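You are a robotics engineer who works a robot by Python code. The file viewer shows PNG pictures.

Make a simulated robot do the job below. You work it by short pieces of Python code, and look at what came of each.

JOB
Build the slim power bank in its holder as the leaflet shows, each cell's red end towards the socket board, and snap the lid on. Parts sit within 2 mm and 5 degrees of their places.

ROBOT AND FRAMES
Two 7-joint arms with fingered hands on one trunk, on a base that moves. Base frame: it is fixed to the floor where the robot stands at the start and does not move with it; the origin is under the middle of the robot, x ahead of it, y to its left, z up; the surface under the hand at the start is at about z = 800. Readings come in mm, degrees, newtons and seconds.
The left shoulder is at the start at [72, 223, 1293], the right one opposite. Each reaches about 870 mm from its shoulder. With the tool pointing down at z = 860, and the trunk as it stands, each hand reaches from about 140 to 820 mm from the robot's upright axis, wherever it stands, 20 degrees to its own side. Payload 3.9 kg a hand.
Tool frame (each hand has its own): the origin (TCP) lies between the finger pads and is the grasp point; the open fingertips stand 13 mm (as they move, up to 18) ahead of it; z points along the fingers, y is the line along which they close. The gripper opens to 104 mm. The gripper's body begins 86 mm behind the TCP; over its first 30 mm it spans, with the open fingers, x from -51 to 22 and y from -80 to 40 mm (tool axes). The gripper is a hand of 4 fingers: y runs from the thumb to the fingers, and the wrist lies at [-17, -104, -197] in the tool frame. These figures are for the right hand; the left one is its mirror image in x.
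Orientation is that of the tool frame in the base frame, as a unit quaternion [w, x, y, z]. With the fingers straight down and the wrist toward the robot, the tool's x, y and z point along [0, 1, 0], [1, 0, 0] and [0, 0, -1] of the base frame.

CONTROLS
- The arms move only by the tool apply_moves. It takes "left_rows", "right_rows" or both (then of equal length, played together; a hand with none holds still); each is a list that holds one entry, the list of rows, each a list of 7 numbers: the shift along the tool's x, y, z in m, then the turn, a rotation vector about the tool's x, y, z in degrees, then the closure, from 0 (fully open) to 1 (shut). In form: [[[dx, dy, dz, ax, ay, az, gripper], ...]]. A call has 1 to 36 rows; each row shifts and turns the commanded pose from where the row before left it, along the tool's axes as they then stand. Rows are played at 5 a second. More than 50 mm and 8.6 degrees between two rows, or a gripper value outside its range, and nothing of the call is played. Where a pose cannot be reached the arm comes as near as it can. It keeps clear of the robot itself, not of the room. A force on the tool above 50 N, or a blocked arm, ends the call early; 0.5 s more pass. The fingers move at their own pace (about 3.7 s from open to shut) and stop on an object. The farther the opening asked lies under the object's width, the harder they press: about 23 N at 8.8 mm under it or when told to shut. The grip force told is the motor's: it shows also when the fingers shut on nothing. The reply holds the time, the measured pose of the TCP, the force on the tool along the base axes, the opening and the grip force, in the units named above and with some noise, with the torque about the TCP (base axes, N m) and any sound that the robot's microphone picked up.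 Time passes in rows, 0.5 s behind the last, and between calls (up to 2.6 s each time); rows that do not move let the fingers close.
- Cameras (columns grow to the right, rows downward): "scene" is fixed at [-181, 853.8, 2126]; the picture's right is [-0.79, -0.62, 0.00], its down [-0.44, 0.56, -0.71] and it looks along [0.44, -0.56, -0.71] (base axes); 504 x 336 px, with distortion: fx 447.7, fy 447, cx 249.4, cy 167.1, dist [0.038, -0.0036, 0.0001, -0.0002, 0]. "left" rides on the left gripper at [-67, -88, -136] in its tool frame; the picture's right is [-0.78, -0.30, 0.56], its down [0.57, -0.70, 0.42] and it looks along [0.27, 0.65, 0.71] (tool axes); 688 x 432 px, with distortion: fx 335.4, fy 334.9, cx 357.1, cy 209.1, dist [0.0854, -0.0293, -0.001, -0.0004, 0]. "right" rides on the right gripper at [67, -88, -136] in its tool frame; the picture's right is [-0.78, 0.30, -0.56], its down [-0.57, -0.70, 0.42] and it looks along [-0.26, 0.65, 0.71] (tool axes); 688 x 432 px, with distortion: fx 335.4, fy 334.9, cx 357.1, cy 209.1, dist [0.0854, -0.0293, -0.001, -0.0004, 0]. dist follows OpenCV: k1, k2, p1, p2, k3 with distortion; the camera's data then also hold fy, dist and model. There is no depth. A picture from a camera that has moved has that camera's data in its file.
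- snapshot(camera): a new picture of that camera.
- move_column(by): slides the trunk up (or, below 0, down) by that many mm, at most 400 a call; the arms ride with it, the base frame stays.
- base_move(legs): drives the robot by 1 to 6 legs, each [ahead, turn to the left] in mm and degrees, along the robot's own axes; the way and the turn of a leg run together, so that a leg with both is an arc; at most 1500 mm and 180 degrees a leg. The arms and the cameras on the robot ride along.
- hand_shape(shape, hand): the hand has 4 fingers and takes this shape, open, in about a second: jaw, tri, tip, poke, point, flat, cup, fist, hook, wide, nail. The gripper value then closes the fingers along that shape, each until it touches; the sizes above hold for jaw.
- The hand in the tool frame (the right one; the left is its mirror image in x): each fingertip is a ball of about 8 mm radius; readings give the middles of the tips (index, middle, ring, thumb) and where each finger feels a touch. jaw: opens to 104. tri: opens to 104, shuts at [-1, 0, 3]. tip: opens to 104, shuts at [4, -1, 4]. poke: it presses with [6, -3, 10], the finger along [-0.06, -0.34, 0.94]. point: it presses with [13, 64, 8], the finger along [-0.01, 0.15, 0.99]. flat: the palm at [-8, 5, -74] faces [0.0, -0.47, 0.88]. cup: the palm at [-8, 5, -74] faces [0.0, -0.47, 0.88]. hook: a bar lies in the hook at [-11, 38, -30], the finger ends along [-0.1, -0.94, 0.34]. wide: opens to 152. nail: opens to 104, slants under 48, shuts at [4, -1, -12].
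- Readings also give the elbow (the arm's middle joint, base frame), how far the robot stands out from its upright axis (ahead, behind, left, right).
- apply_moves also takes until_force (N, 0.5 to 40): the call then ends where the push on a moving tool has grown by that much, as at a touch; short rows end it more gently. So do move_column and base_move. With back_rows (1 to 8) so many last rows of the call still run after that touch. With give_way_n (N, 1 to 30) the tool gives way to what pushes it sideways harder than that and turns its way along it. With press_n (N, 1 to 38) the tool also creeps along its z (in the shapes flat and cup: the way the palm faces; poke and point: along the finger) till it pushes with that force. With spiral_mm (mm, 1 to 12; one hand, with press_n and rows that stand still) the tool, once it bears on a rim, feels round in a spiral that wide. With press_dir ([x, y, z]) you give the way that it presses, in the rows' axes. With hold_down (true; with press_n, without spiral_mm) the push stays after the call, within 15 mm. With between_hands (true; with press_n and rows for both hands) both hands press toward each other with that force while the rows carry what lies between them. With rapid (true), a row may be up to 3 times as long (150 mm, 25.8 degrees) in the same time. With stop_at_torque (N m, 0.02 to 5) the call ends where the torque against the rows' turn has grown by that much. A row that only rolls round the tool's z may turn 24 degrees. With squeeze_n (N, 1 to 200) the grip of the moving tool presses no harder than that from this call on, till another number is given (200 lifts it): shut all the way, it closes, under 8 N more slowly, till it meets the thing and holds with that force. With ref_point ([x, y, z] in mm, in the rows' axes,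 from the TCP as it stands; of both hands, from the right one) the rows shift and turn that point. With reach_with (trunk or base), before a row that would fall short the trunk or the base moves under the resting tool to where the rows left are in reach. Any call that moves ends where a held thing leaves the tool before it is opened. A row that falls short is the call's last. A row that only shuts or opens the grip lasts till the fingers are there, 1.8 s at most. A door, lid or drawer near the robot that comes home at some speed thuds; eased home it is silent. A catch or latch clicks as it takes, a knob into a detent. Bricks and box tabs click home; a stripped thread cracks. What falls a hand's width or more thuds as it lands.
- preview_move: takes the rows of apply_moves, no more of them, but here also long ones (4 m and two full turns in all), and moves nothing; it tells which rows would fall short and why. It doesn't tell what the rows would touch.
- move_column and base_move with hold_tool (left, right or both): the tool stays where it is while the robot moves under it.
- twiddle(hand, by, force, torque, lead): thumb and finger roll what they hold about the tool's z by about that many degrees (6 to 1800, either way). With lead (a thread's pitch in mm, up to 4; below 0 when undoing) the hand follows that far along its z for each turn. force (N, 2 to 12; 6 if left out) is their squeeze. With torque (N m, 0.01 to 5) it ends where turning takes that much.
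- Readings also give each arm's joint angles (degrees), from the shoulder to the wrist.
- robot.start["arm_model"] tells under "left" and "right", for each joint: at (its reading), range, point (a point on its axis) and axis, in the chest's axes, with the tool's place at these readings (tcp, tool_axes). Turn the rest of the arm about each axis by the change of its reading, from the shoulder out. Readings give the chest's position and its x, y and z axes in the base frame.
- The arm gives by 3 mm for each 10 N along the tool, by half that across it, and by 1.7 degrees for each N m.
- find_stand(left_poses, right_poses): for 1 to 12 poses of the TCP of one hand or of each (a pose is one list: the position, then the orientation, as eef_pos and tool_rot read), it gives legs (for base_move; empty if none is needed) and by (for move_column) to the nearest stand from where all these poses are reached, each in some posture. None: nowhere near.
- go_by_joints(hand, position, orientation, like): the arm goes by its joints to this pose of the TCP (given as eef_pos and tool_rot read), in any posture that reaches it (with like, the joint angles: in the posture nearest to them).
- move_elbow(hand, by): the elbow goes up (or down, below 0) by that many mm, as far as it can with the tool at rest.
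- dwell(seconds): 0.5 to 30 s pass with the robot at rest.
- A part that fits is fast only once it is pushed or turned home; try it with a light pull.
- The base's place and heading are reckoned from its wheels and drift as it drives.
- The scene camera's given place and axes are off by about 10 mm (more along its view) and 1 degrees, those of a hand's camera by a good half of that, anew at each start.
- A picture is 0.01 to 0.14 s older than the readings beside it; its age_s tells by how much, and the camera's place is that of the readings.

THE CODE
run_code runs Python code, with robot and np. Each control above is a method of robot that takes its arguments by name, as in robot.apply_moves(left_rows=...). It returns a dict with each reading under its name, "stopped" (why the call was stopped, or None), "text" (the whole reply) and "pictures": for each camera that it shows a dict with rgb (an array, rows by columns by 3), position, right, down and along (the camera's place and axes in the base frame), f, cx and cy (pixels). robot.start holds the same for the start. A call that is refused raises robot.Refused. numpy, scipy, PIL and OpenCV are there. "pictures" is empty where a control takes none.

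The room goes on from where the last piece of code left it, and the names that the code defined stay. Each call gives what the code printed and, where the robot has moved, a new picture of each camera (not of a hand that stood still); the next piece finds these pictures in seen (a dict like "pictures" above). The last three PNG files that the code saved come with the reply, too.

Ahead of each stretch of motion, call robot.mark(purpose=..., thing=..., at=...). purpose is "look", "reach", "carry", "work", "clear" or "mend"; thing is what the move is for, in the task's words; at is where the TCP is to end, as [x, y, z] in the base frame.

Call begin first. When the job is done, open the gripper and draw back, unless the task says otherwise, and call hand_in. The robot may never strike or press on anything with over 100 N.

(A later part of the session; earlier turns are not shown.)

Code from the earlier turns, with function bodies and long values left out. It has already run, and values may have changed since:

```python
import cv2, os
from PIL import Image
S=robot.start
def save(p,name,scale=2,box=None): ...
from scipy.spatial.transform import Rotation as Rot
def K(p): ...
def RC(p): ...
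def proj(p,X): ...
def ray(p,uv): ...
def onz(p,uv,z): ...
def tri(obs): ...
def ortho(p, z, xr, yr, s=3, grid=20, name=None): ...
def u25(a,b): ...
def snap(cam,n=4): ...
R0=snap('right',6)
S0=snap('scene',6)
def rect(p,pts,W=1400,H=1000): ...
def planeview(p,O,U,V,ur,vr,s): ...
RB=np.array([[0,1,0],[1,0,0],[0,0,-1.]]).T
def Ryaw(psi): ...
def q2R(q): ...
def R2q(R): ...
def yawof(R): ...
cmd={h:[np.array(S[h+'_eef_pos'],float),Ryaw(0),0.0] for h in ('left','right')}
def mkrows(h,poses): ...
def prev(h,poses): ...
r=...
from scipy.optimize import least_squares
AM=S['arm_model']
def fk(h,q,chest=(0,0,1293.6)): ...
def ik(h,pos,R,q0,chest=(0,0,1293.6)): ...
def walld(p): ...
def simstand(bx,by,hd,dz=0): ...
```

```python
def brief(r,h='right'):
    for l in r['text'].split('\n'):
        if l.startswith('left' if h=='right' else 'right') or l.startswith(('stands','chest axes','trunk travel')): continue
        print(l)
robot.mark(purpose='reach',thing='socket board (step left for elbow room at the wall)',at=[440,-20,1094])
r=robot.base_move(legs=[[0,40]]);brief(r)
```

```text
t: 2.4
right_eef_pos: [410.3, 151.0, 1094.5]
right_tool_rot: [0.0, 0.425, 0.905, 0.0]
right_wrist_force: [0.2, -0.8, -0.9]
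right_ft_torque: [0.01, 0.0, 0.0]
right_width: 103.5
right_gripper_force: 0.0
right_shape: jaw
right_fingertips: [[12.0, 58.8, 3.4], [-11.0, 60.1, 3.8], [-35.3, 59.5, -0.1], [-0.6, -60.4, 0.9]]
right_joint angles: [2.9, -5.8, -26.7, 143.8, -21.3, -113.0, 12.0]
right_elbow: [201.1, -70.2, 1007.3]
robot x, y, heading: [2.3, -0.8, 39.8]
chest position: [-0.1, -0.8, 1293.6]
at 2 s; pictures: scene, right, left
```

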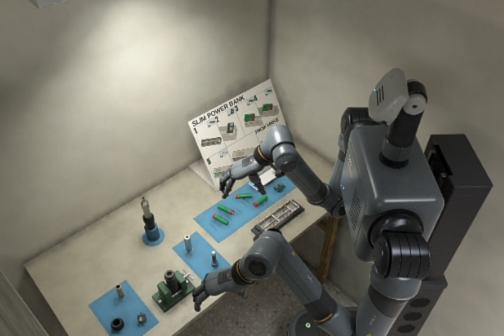

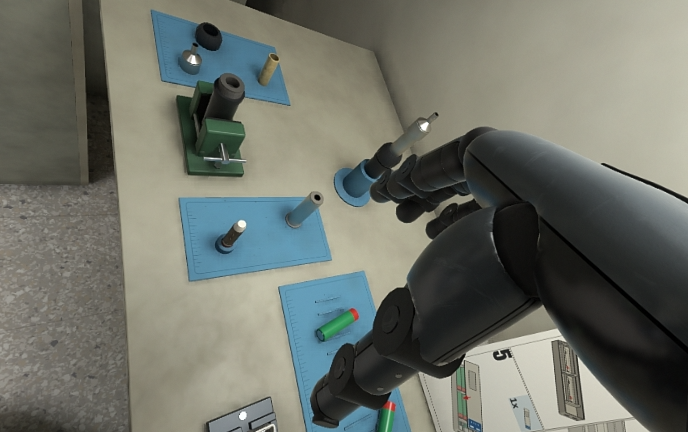

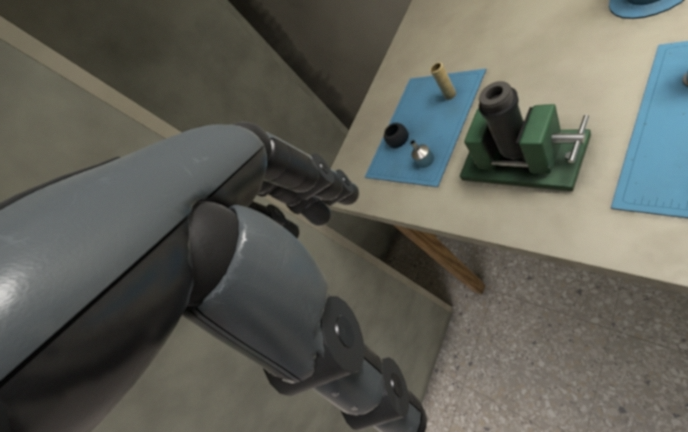

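```python
R1=seen['right'];L1=seen['left'];S1=seen['scene']
print(onz(R1,[[2,183],[88,184],[81,184]],0))
print(onz(L1,[[452,308],[425,395]],0))
print(tri([(R1,np.array([88,184.])),(L1,np.array([452,308.]))]))
ortho(L1,0,(-400,1100),(0,1500),.7,100,'o1.png');ortho(R1,0,(-400,1100),(0,1500),.7,100,'o2.png');
```

```text
[[255.83628105 825.6232142    0.        ]
 [435.53311275 798.04343791   0.        ]
 [419.21110605 800.24532871   0.        ]]
[[401.17240846 792.27084068   0.        ]
 [114.46640204 834.78969616   0.        ]]
(array([423.7924762 , 814.57398096, -42.53289404]), [array([-6.1,  2.2]), array([-0.7, -4.9])])
at 2 s; pictures: o1.png, o2.png
```

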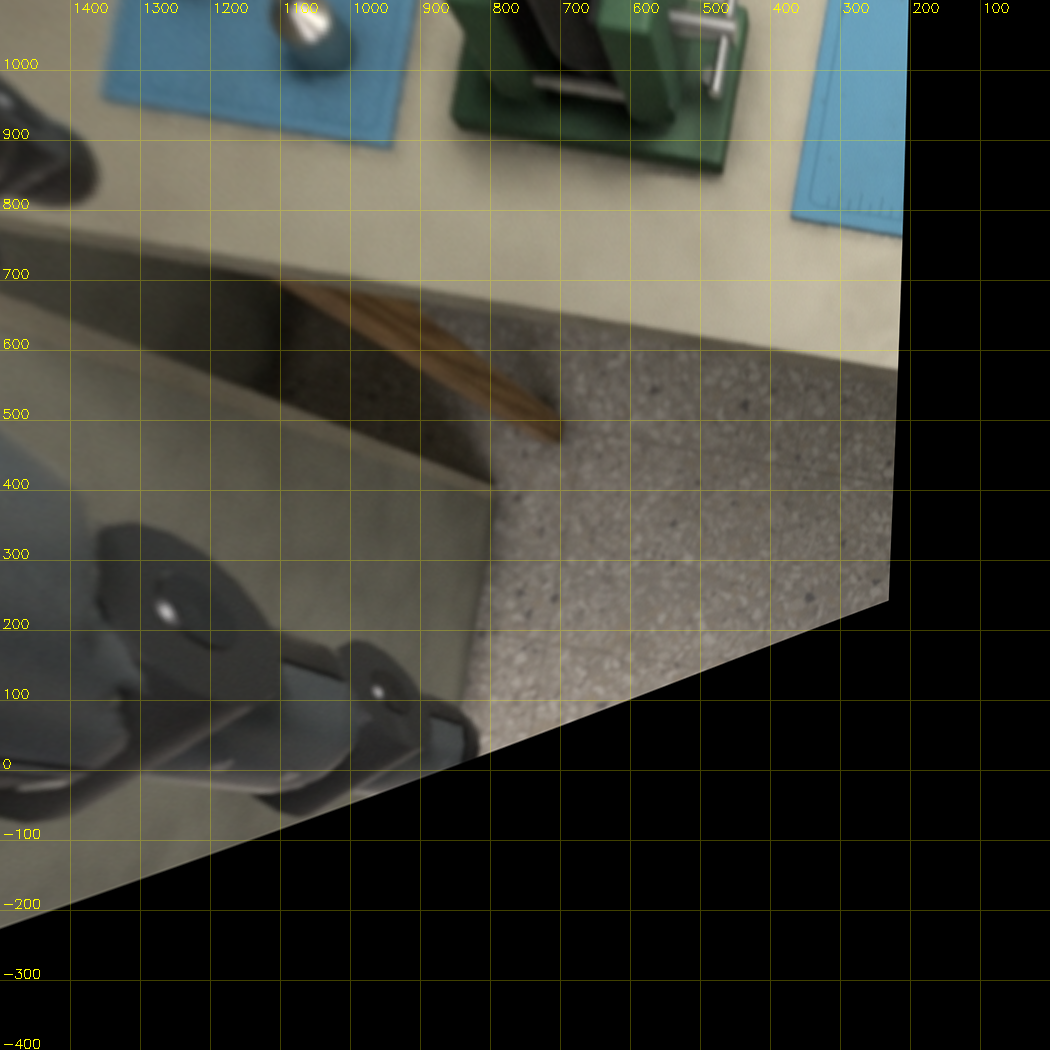

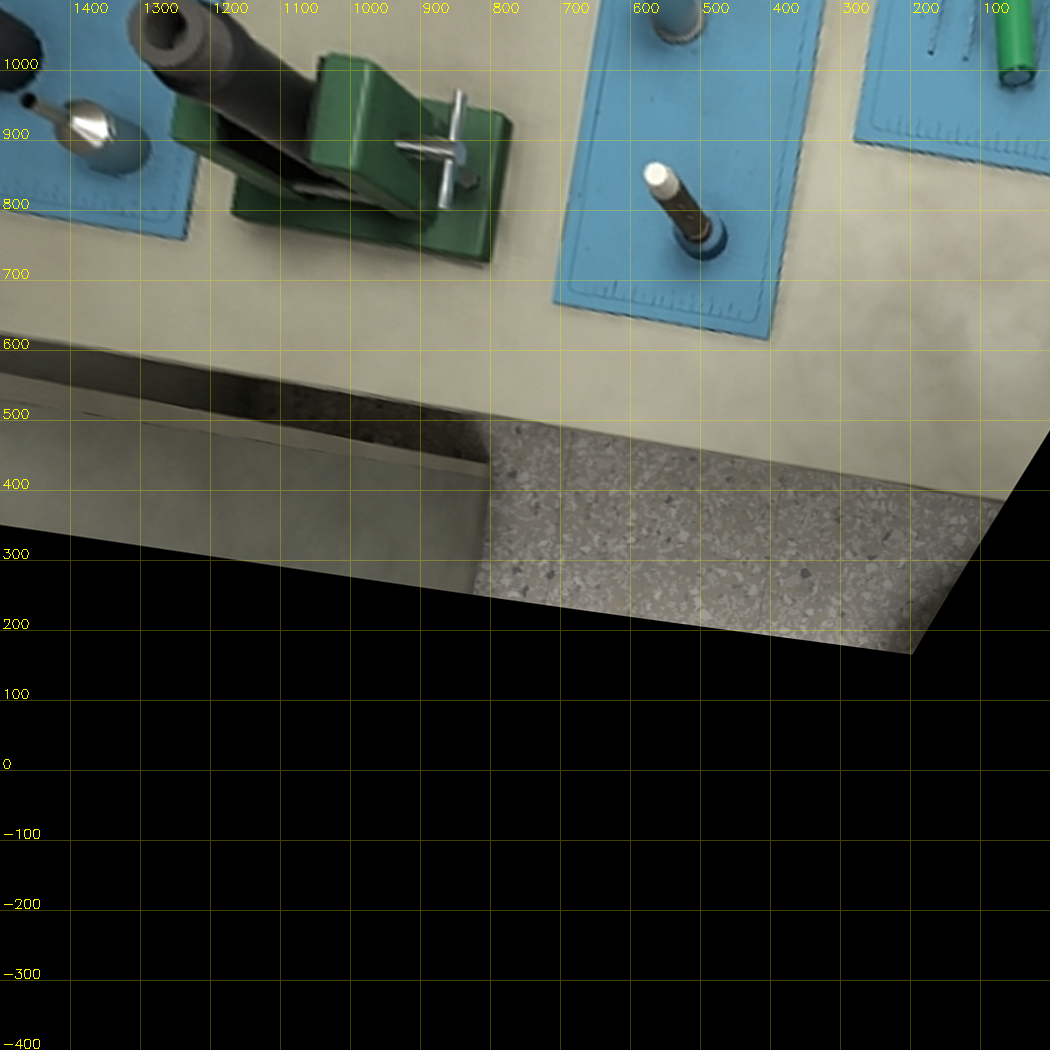

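```python
robot.mark(purpose='reach',thing='socket board (step left for elbow room at the wall)',at=[433,-39,1094])
r=robot.base_move(legs=[[0,36],[145,0],[0,-81]]);print(r['text'])
```

```text
t: 8.9
left_eef_pos: [521.2, 278.6, 1040.9]
left_tool_rot: [0.0, 0.73, 0.683, 0.0]
left_wrist_force: [-0.9, 0.9, -0.9]
left_ft_torque: [0.02, 0.0, 0.0]
left_width: 103.6
left_gripper_force: 0.1
left_shape: jaw
left_fingertips: [[-12.0, 58.4, 3.3], [11.3, 60.4, 4.9], [35.1, 59.4, 0.1], [-0.9, -59.7, 0.7]]
left_joint angles: [4.8, 14.6, -21.3, 134.9, -0.5, -100.0, 26.6]
left_elbow: [177.0, 415.4, 1014.4]
right_eef_pos: [436.8, -33.6, 1094.7]
right_tool_rot: [0.001, 0.731, 0.683, 0.0]
right_wrist_force: [0.0, 0.0, 0.4]
right_ft_torque: [0.01, 0.05, 0.01]
right_width: 103.5
right_gripper_force: 0.1
right_shape: jaw
right_fingertips: [[12.0, 58.8, 3.4], [-11.0, 60.1, 3.8], [-35.3, 59.5, -0.1], [-0.6, -60.4, 0.9]]
right_joint angles: [2.9, -5.7, -26.6, 143.8, -21.3, -113.0, 11.9]
right_elbow: [134.8, -48.3, 1005.1]
trunk travel left (down, up): [-746.0, 194.0]
robot x, y, heading: [34.5, 141.0, -3.9]
stands out: [553.0, 235.0, 351.0, 284.0]
chest position: [35.1, 140.6, 1291.5]
chest axes: [[0.9978, -0.0669, -0.0001], [0.0669, 0.9978, 0.0002], [0.0001, -0.0002, 1.0]]
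at 9 s; pictures: scene, right, left
```

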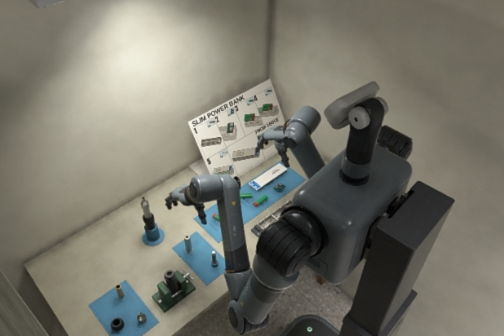

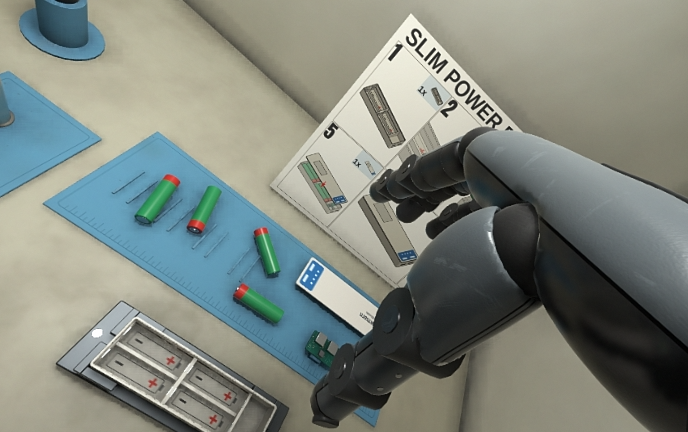

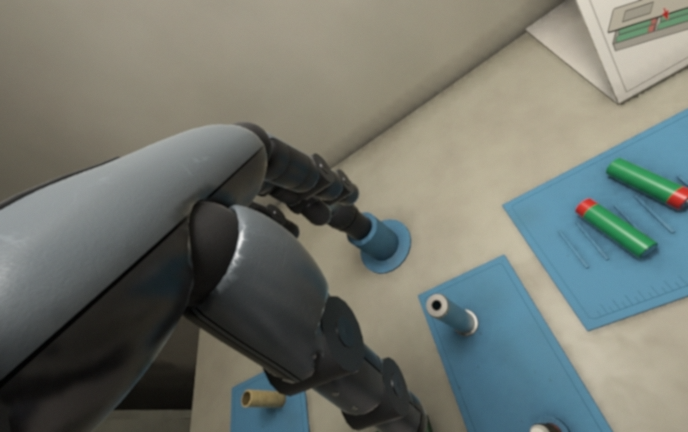

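```python
LAST=r
VIEWS={}
def view(name,n=4):
    p=snap('right',n); p['r']={k:v for k,v in LAST.items() if k!='pictures'}; p['cmd']=[cmd['right'][0].copy(),cmd['right'][1].copy()]
    VIEWS[name]=p; return p
cmd['right']=[np.array(r['right_eef_pos'],float),Ryaw(-3.9),0.0]
cmd['left']=[np.array(r['left_eef_pos'],float),Ryaw(-3.9),0.0]
v=view('a');print(v['rs'][0]);print(v['all'])
def camintool(p,r):
    R=q2R(r['right_tool_rot']);return R.T@(p['position']-np.array(r['right_eef_pos'])),RC(p)@R
print(camintool(v,r));print(camintool(R0,S));print(seen['right']['position'],r['pictures'].keys())
CT,CR=camintool(R0,S)
def fake(pos,psi,src=None,z=810):
    src=src or R0
    R=Ryaw(psi);p=dict(v);p['position']=np.array(pos)+R@CT;M=CR@R.T;p['right'],p['down'],p['along']=M
    uu,vv=np.meshgrid(np.arange(688),np.arange(432));X=onz(p,np.c_[uu.ravel(),vv.ravel()],z)
    uv=proj(src,X).reshape(432,688,2).astype(np.float32)
    im=cv2.remap(src['rgb'],uv[...,0],uv[...,1],cv2.INTER_LINEAR)
    poly=np.array([[370,195],[410,157],[470,130],[688,200],[688,432],[640,432],[540,300],[455,375],[390,400],[335,428],[310,400],[335,348],[372,345],[380,295],[410,280],[430,235],[400,215]])
    cv2.fillPoly(im,[poly],(40,40,40));return im
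ims=[fake(*a) for a in [((430,-60,1000),15),((430,-90,930),38),((445,-120,885),60),((478,-158,860),83)]]
Image.fromarray(np.vstack([np.hstack(ims[:2]),np.hstack(ims[2:])])).save('f.png')
ortho(v,800,(300,700),(-330,230),3,20,'o1.png');
```

```text
{'stopped': None, 'text': 'taken', 'taken': ''}
[(array([ 354. ,   40.9, 1231.2]), array([ 0.6305, -0.3064, -0.7131])), (array([ 354. ,   40.9, 1231.2]), array([ 0.6305, -0.3064, -0.7131])), (array([ 354. ,   40.9, 1231.2]), array([ 0.6305, -0.3064, -0.7131])), (array([ 354. ,   40.9, 1231.2]), array([ 0.6305, -0.3064, -0.7131]))]
(array([  68.52701711,  -87.46200513, -136.72156225]), array([[-0.7765297 ,  0.29790792, -0.55520491],
       [-0.57305701, -0.70023026,  0.42577371],
       [-0.26192992,  0.64878999,  0.71446782]]))
(array([  66.77738907,  -86.79447165, -136.3       ]), array([[-0.7761154 ,  0.2969302 , -0.55630688],
       [-0.57267566, -0.70120441,  0.4246822 ],
       [-0.26398387,  0.6481858 ,  0.71426023]]))
[ 354.    40.9 1231.2] dict_keys([])
at 9 s; pictures: f.png, o1.png
```

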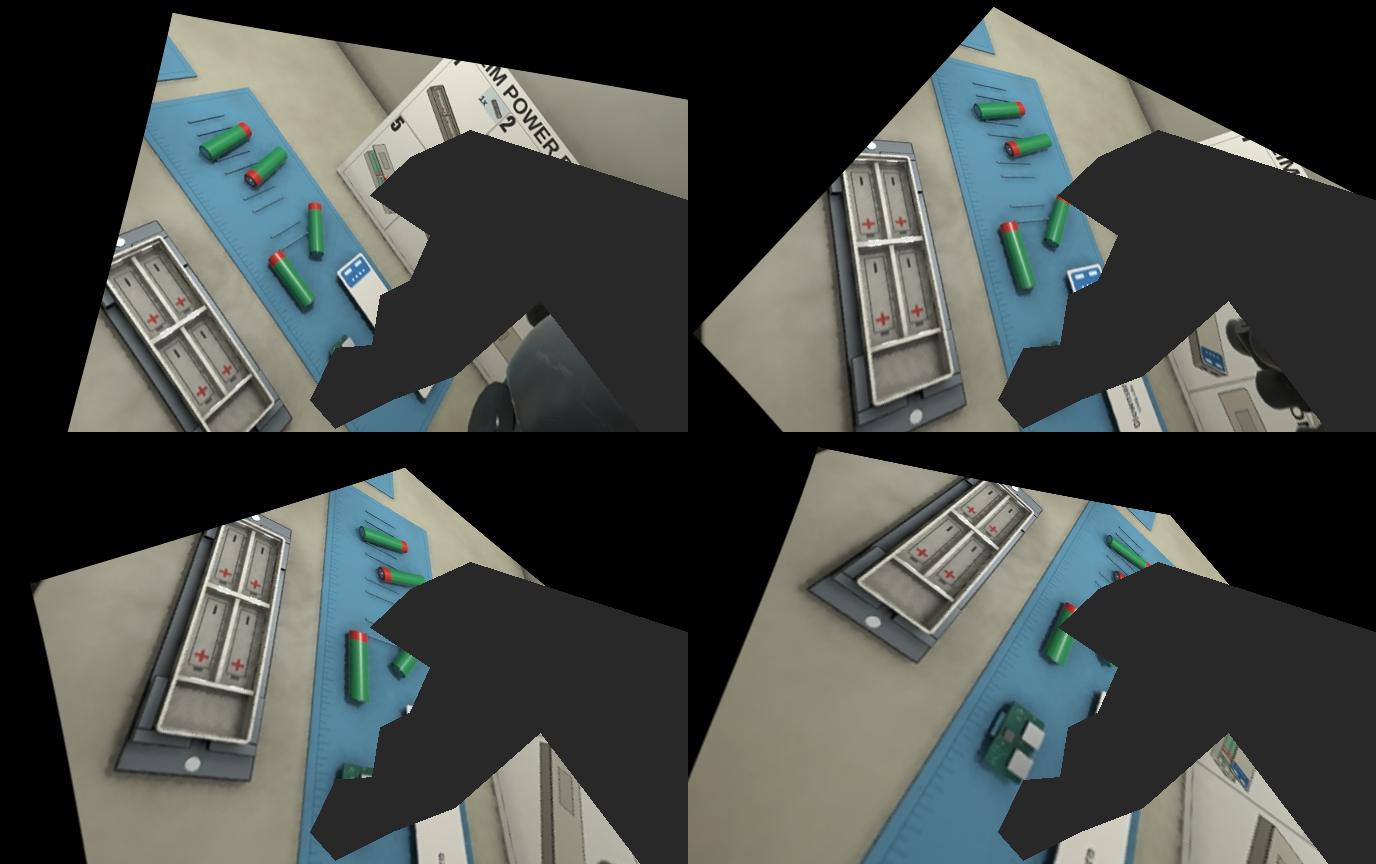

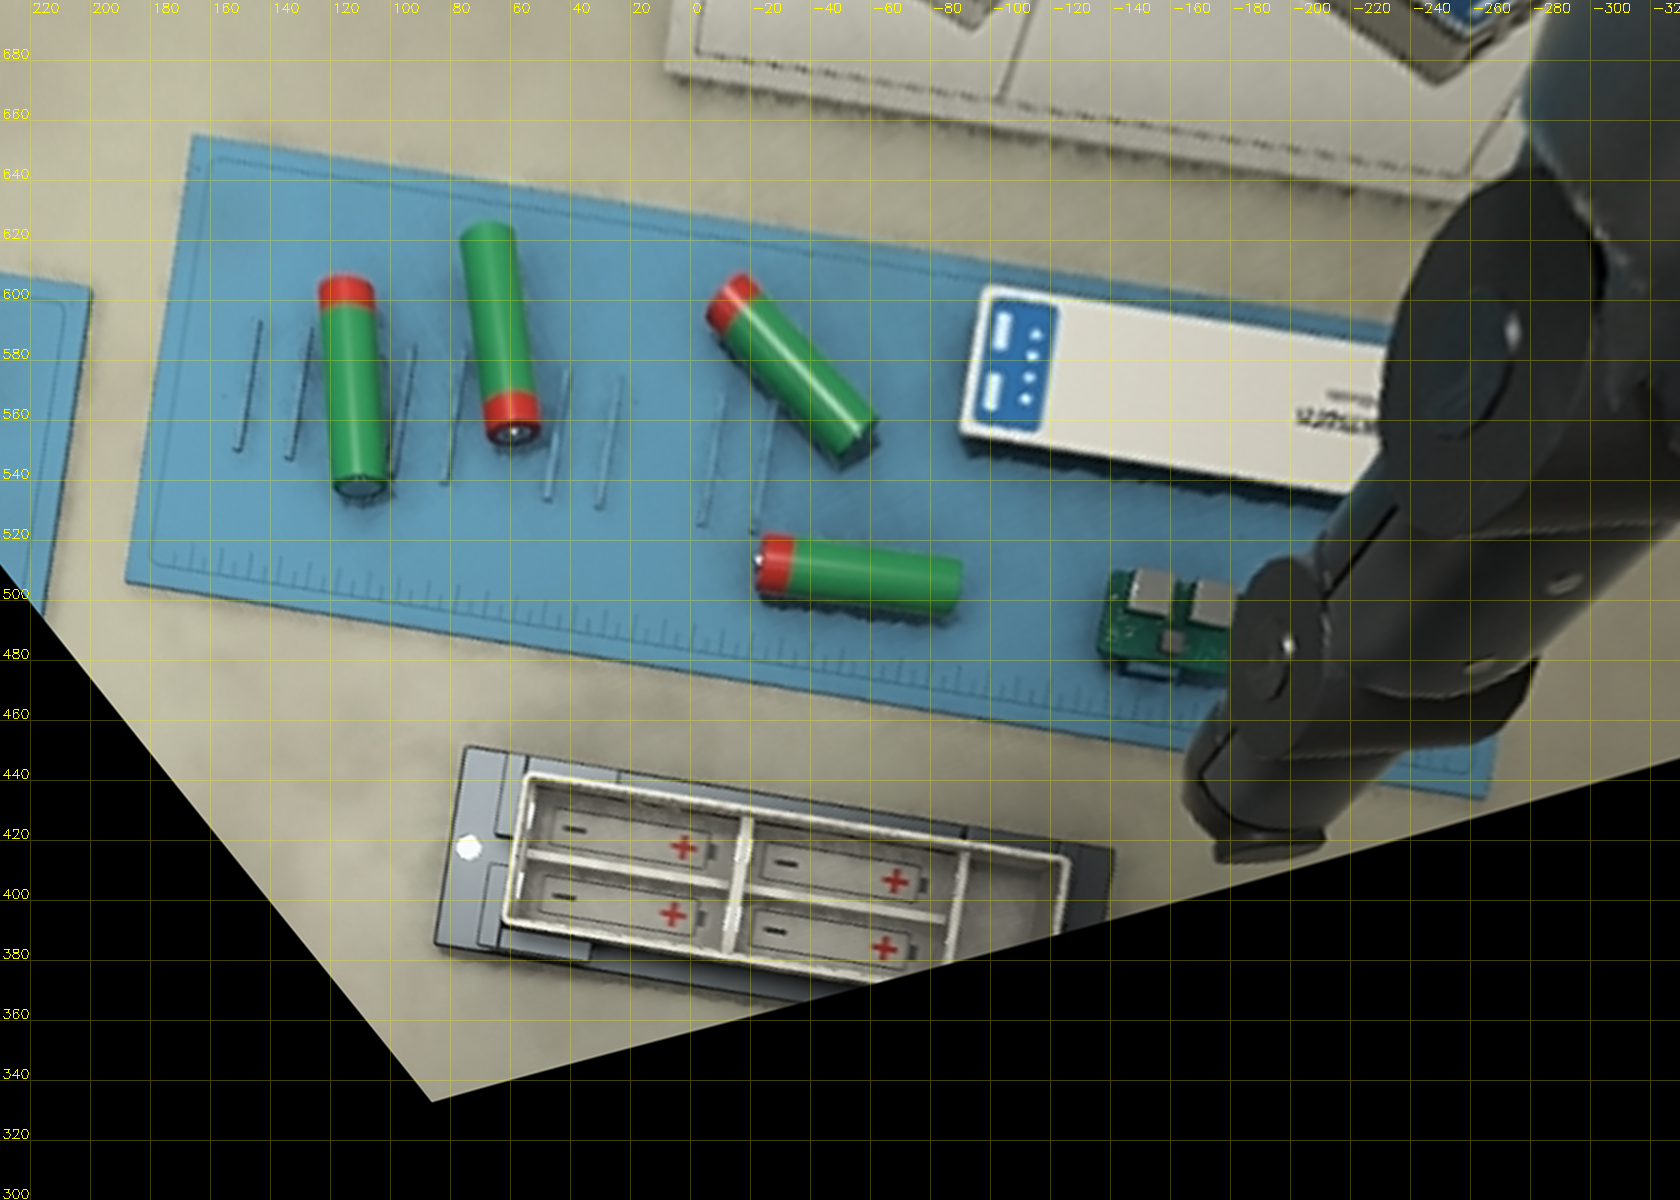

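```python
from scipy.spatial.transform import Slerp
def asR(a): return Ryaw(a) if np.isscalar(a) else a
def line(p0,R0_,g0,p1,R1_,g1,step=30,astep=8):
    p0=np.array(p0,float);p1=np.array(p1,float)
    w=Rot.from_matrix(R0_.T@R1_).as_rotvec()
    n=int(max(1,np.ceil(np.linalg.norm(p1-p0)/step-1e-6),np.ceil(np.degrees(np.linalg.norm(w))/astep-1e-6)))
    return [(p0+(p1-p0)*t,R0_@Rot.from_rotvec(w*t).as_matrix(),g0+(g1-g0)*t) for t in np.arange(1,n+1)/n]
def play(poses,h='right',check=True,quiet=False,**kw):
    global LAST
    rows=mkrows(h,poses)
    if check:
        pr=robot.preview_move(**{h+'_rows':[rows]})
        if 'every row is in reach' not in pr['text']: raise Exception(pr['text'])
    r=robot.apply_moves(**{h+'_rows':[rows]},**kw);LAST=r
    cmd[h]=[np.array(poses[-1][0],float),poses[-1][1],poses[-1][2]]
    if not quiet: brief(r,h)
    return r
def go(pos,ori=None,g=None,h='right',step=30,astep=8,**kw):
    p,R,g0=cmd[h]
    return play(line(p,R,g0,pos,R if ori is None else asR(ori),g0 if g is None else g,step,astep),h,**kw)
robot.mark(purpose='reach',thing='socket board',at=[478,-158,860])
go([440,-65,1000],16);v=view('b');print(camintool(v,LAST)[0],LAST['pictures'].keys())
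go([443,-95,935],39);v=view('c');print(camintool(v,LAST)[0])
save(VIEWS['b'],'b.png',2.5);save(VIEWS['c'],'c.png',2.5)
```

```text
Traceback (most recent call last):
  File "code11", line 23, in <module>
    go([440,-65,1000],16);v=view('b');print(camintool(v,LAST)[0],LAST['pictures'].keys())
    ~~^^^^^^^^^^^^^^^^^^^
  File "code11", line 21, in go
    return play(line(p,R,g0,pos,R if ori is None else asR(ori),g0 if g is None else g,step,astep),h,**kw)
  File "code11", line 14, in play
    if 'every row is in reach' not in pr['text']: raise Exception(pr['text'])
                                                  ^^^^^^^^^^^^^^^^^^^^^^^^^^^
Exception: right hand would fall short: row 1 (row 1: the arm would meet the robot's body; short by 3.0 mm and 1.0 degrees; another posture of the arm reaches the last pose; with reach_with the robot looks for a place from which the rows are in reach)
right fingertips at the last pose, as now bent (base frame): [[494.0, -36.0, 997.0], [501.0, -58.0, 996.0], [508.0, -81.0, 1000.0], [383.0, -81.0, 999.0]]
at 9 s; pictures: scene
```

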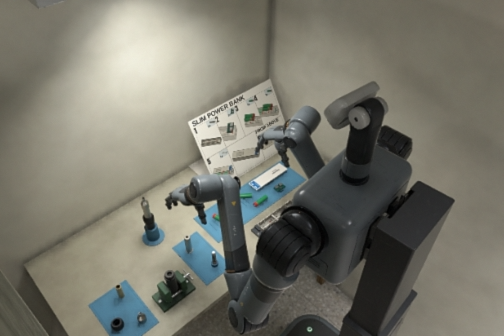

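```python
for tgt,ps in [([450,-72,1000],18),([455,-75,1000],20),([445,-75,1000],24),([460,-70,1000],16)]:
    p,R,g=cmd['right'];ps_=line(p,R,g,tgt,Ryaw(ps),0)
    ps_+=line(*ps_[-1],[450,-100,935],Ryaw(42),0);ps_+=line(*ps_[-1],[478,-158,860],Ryaw(83),0)
    print(tgt,prev('right',ps_)['text'].split('\n')[0])
```

```text
[450, -72, 1000] every row is in reach
[455, -75, 1000] every row is in reach
[445, -75, 1000] right hand would fall short: row 1, 2, 3, 4, 5, 6, 7, 8, 9, 10, 11, 12, 13 (row 1: the arm would meet the robot's body; short by 13.0 mm and 4.0 degrees; another posture of the arm reaches the last pose; with reach_with the robot looks for a place from which the rows are in reach)
[460, -70, 1000] every row is in reach
at 9 s; pictures: scene
```

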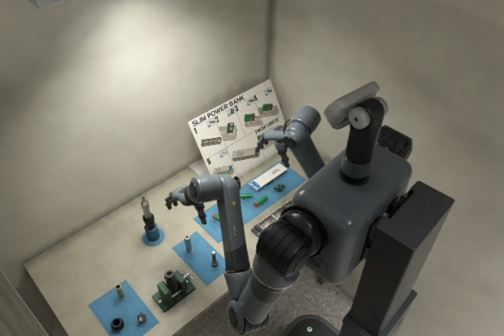

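```python
robot.mark(purpose='reach',thing='socket board',at=[478,-158,860])
go([450,-72,1000],18);v=view('b');print(camintool(v,LAST)[0],LAST['pictures'].keys())
go([452,-100,935],42);v=view('c');print(camintool(v,LAST)[0])
save(VIEWS['b'],'b.png',2.5);save(VIEWS['c'],'c.png',2.5)
```

```text
t: 10.3
right_eef_pos: [449.2, -70.9, 998.2]
right_tool_rot: [0.0, 0.588, 0.809, -0.002]
right_wrist_force: [0.6, 0.0, -0.6]
right_ft_torque: [0.02, -0.02, 0.0]
right_width: 103.5
right_gripper_force: 0.2
right_shape: jaw
right_fingertips: [[12.0, 58.8, 3.4], [-11.0, 60.1, 3.8], [-35.3, 59.5, -0.1], [-0.6, -60.4, 0.9]]
right_joint angles: [-9.9, 14.1, -14.5, 141.3, 13.7, -90.7, 0.8]
right_elbow: [60.2, -148.4, 1009.2]
right joints allow a turn about the tool's z of: [70.0, -230.0]
robot x, y, heading: [34.6, 141.0, -3.9]
chest position: [34.9, 141.1, 1292.5]
[  68.36537253  -87.70308439 -137.17811351] dict_keys([])
t: 11.5
right_eef_pos: [453.3, -97.7, 934.8]
right_tool_rot: [0.0, 0.408, 0.913, -0.002]
right_wrist_force: [0.8, -0.2, 0.3]
right_ft_torque: [0.01, -0.02, 0.0]
right_width: 103.6
right_gripper_force: 0.1
right_shape: jaw
right_fingertips: [[12.0, 58.8, 3.4], [-11.0, 60.1, 3.8], [-35.3, 59.5, -0.1], [-0.6, -60.4, 0.9]]
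right_joint angles: [-11.1, 21.4, -5.6, 131.6, 39.3, -83.3, -25.7]
right_elbow: [54.4, -189.4, 1024.7]
right joints allow a turn about the tool's z of: [70.0, -210.0]
robot x, y, heading: [34.6, 141.0, -3.9]
chest position: [35.8, 141.8, 1293.4]
[  68.92604664  -88.51720446 -136.69032376]
at 11 s; pictures: scene, right, b.png, c.png
```

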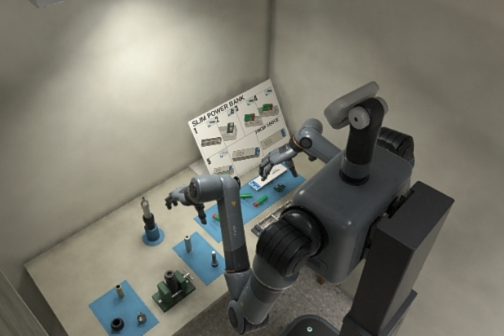

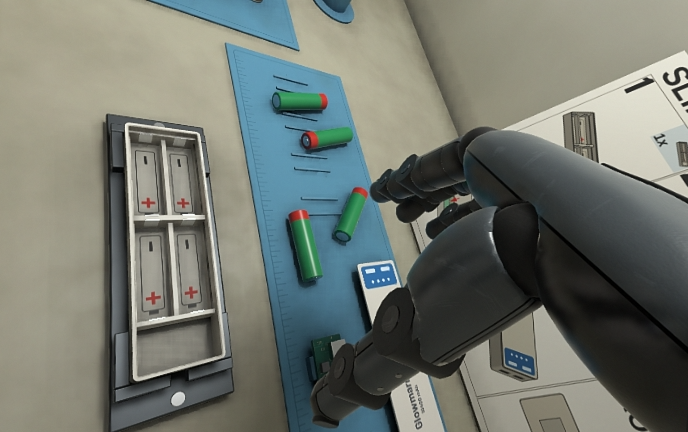

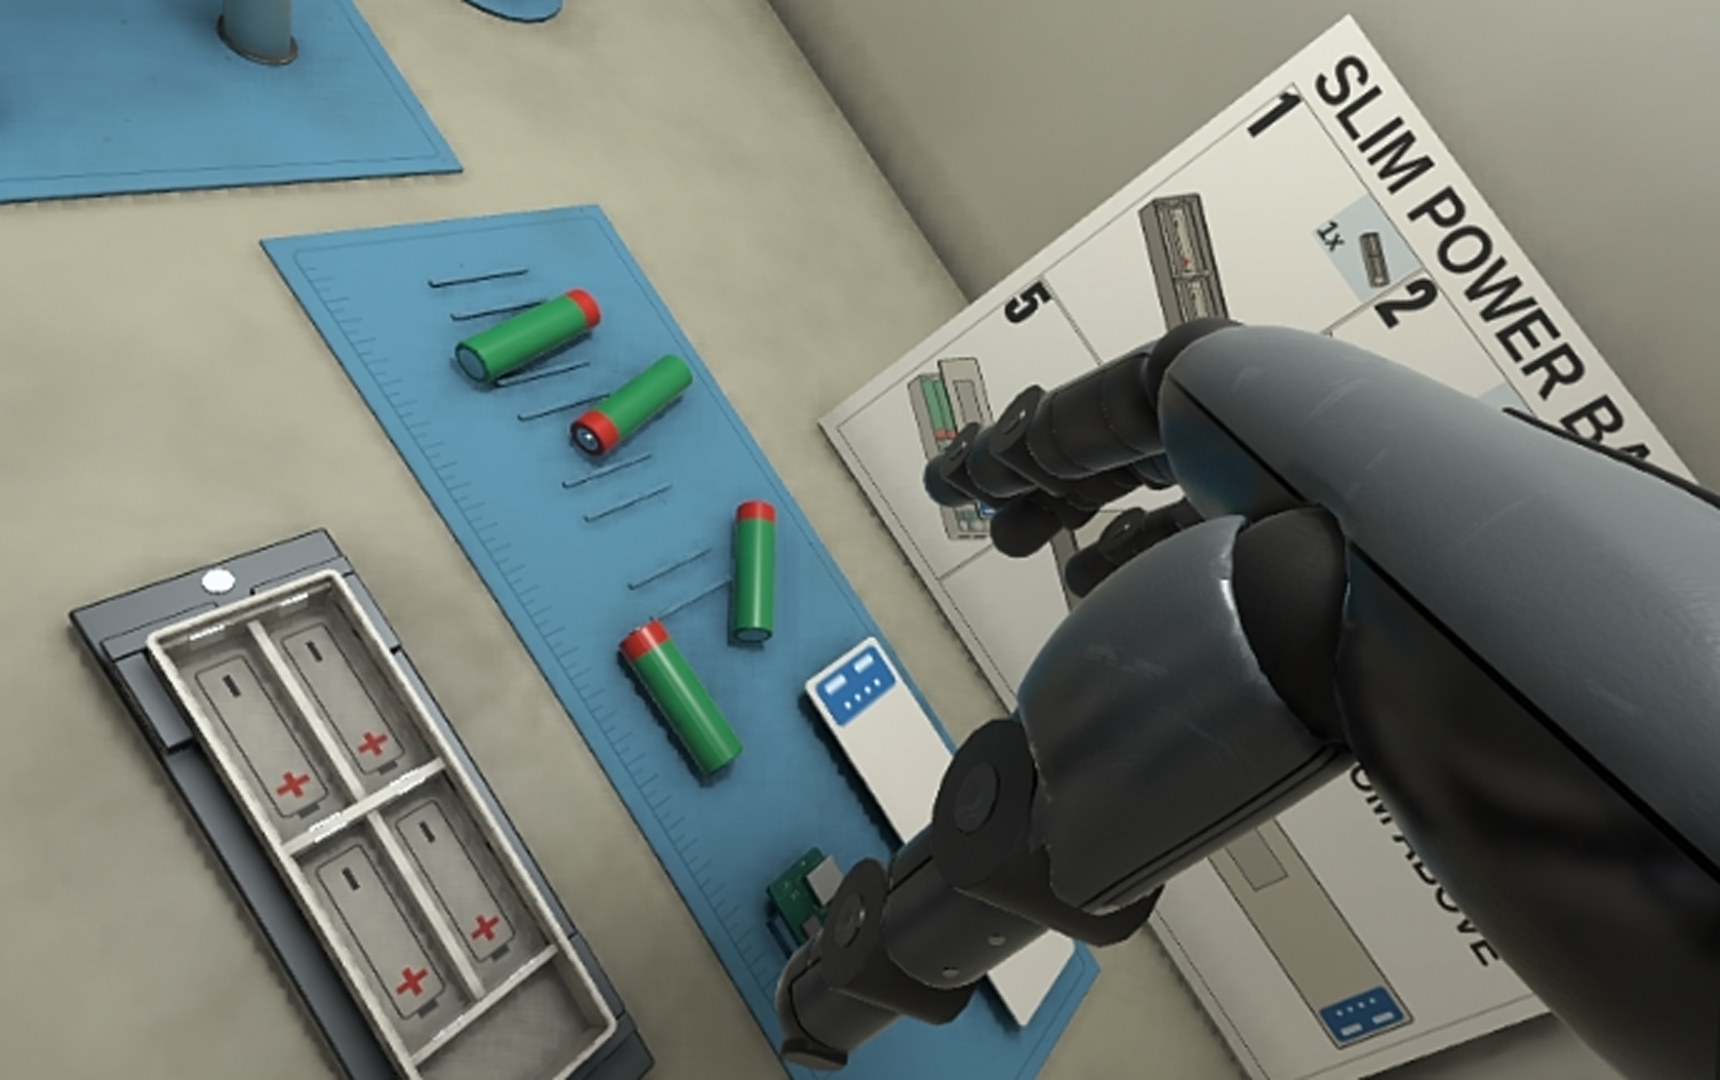

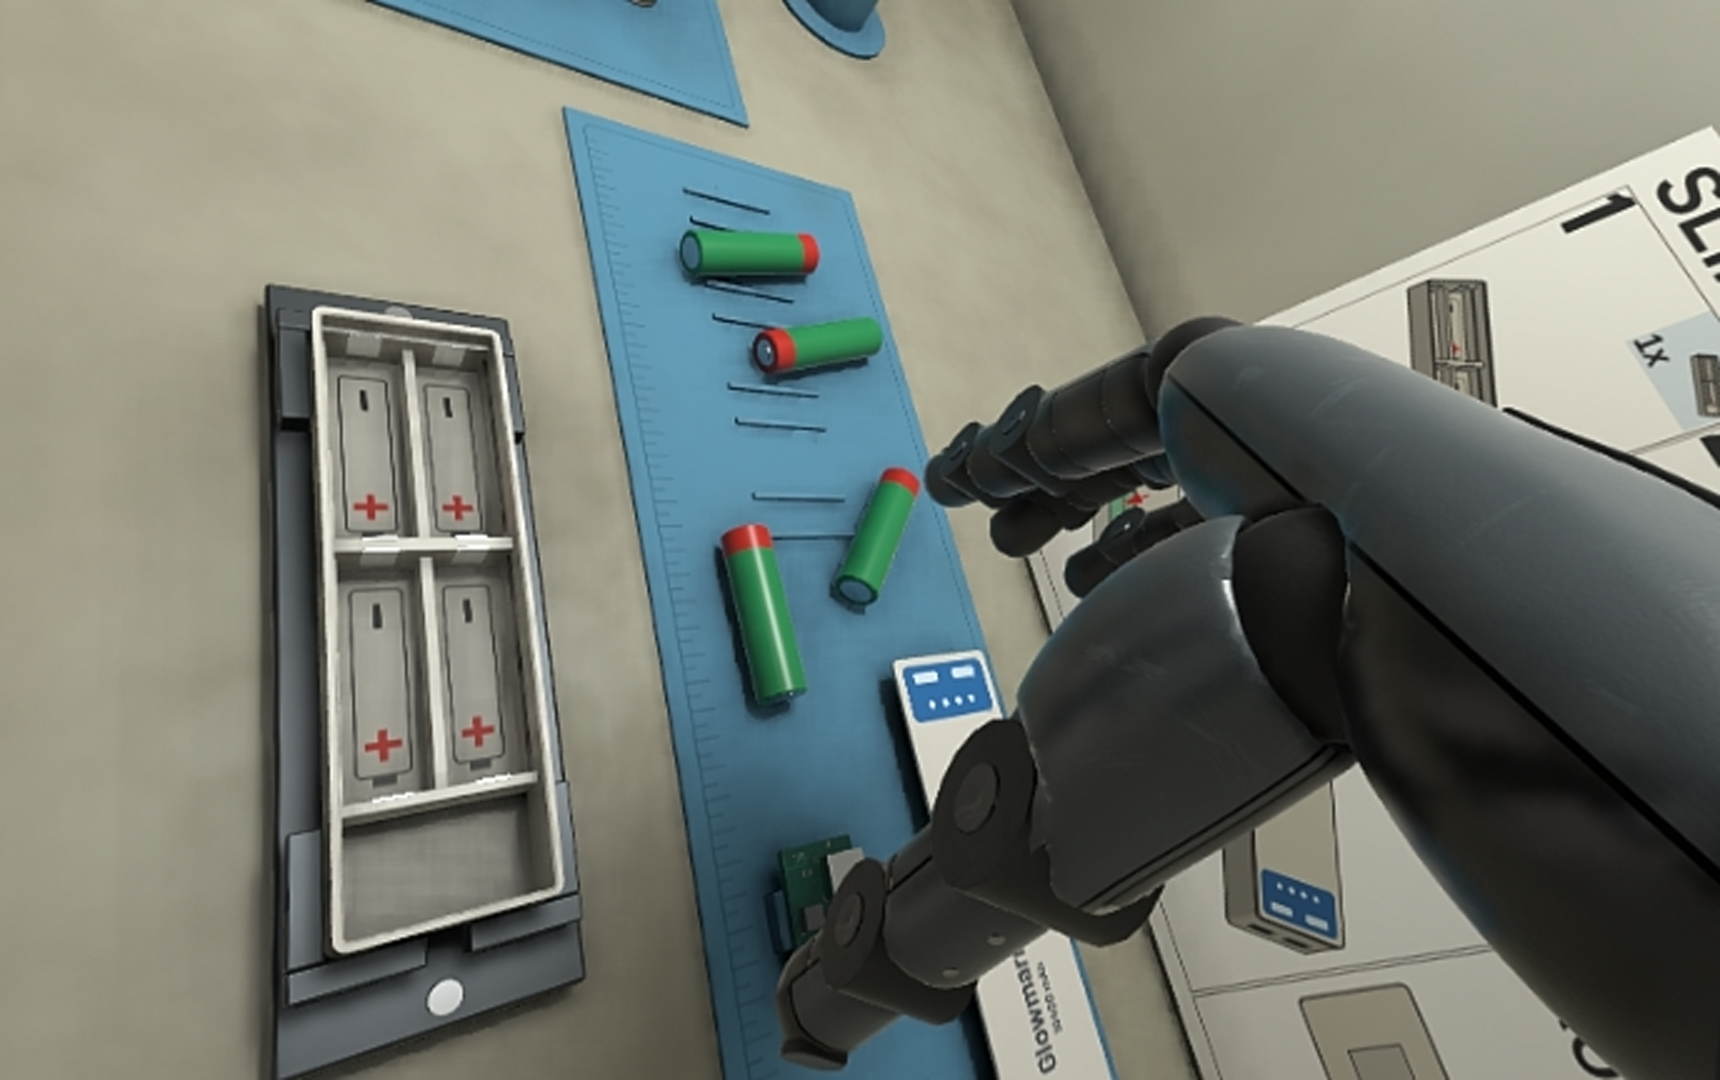

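```python
r=robot.hand_shape(shape='tri',hand='right');LAST=r;brief(r);v=view('c2');print(camintool(v,LAST)[0],v['position'],VIEWS['c']['position'],v['all'][0],VIEWS['c']['all'])
go([466,-130,895],63,g=0.15);v=view('d');print(camintool(v,LAST)[0],LAST['stands out'],v['all'])
save(v,'d.png',2.5)
```

```text
t: 12.4
right_eef_pos: [453.1, -97.9, 934.7]
right_tool_rot: [-0.001, 0.407, 0.914, -0.002]
right_wrist_force: [0.1, -0.7, -0.3]
right_ft_torque: [0.0, 0.02, -0.01]
right_width: 103.9
right_gripper_force: 0.1
right_shape: tri
right_fingertips: [[12.0, 58.8, 3.4], [-11.0, 60.1, 3.8], [-30.2, -7.5, -51.1], [-0.6, -60.4, 0.9]]
right_joint angles: [-11.1, 21.4, -5.6, 131.6, 39.4, -83.3, -25.7]
right_elbow: [54.4, -189.4, 1024.7]
robot x, y, heading: [34.5, 141.0, -3.9]
chest position: [35.9, 141.6, 1293.3]
[  69.12634234  -88.43075131 -136.59268288] [ 341.6 -105.3 1071.7] [ 341.6 -104.9 1071.7] (array([ 341.6, -105.3, 1071.7]), array([ 0.6564,  0.2352, -0.7168])) [(array([ 341.6, -104.9, 1071.7]), array([ 0.6571,  0.2344, -0.7164])), (array([ 341.6, -104.9, 1071.7]), array([ 0.6571,  0.2344, -0.7164])), (array([ 341.6, -104.9, 1071.7]), array([ 0.6571,  0.2344, -0.7164])), (array([ 341.6, -104.9, 1071.7]), array([ 0.6571,  0.2344, -0.7164]))]
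t: 13.6
right_eef_pos: [466.7, -130.3, 894.5]
right_tool_rot: [0.0, 0.232, 0.973, -0.003]
right_wrist_force: [-0.2, -0.2, 0.3]
right_ft_torque: [0.01, -0.01, 0.02]
right_width: 90.4
right_gripper_force: 0.0
right_shape: tri
right_fingertips: [[11.6, 52.7, 3.9], [-11.0, 52.4, 3.6], [-31.1, -7.4, -53.6], [-0.3, -52.8, 2.6]]
right_joint angles: [-4.5, 28.5, -2.5, 117.1, 58.4, -84.8, -49.5]
right_elbow: [87.2, -222.6, 1035.9]
right joints allow a turn about the tool's z of: [90.0, -170.0]
robot x, y, heading: [34.5, 141.0, -3.9]
chest position: [35.5, 141.8, 1293.4]
[  68.24176793  -88.62870607 -137.08028148] [552.0, 235.0, 351.0, 430.0] [(array([ 366. , -177.8, 1032. ]), array([ 0.5283,  0.4538, -0.7177])), (array([ 366. , -177.8, 1032. ]), array([ 0.5283,  0.4538, -0.7177])), (array([ 366. , -177.8, 1032. ]), array([ 0.5283,  0.4538, -0.7177])), (array([ 366. , -177.8, 1032. ]), array([ 0.5283,  0.4538, -0.7177]))]
at 14 s; pictures: scene, right, d.png
```

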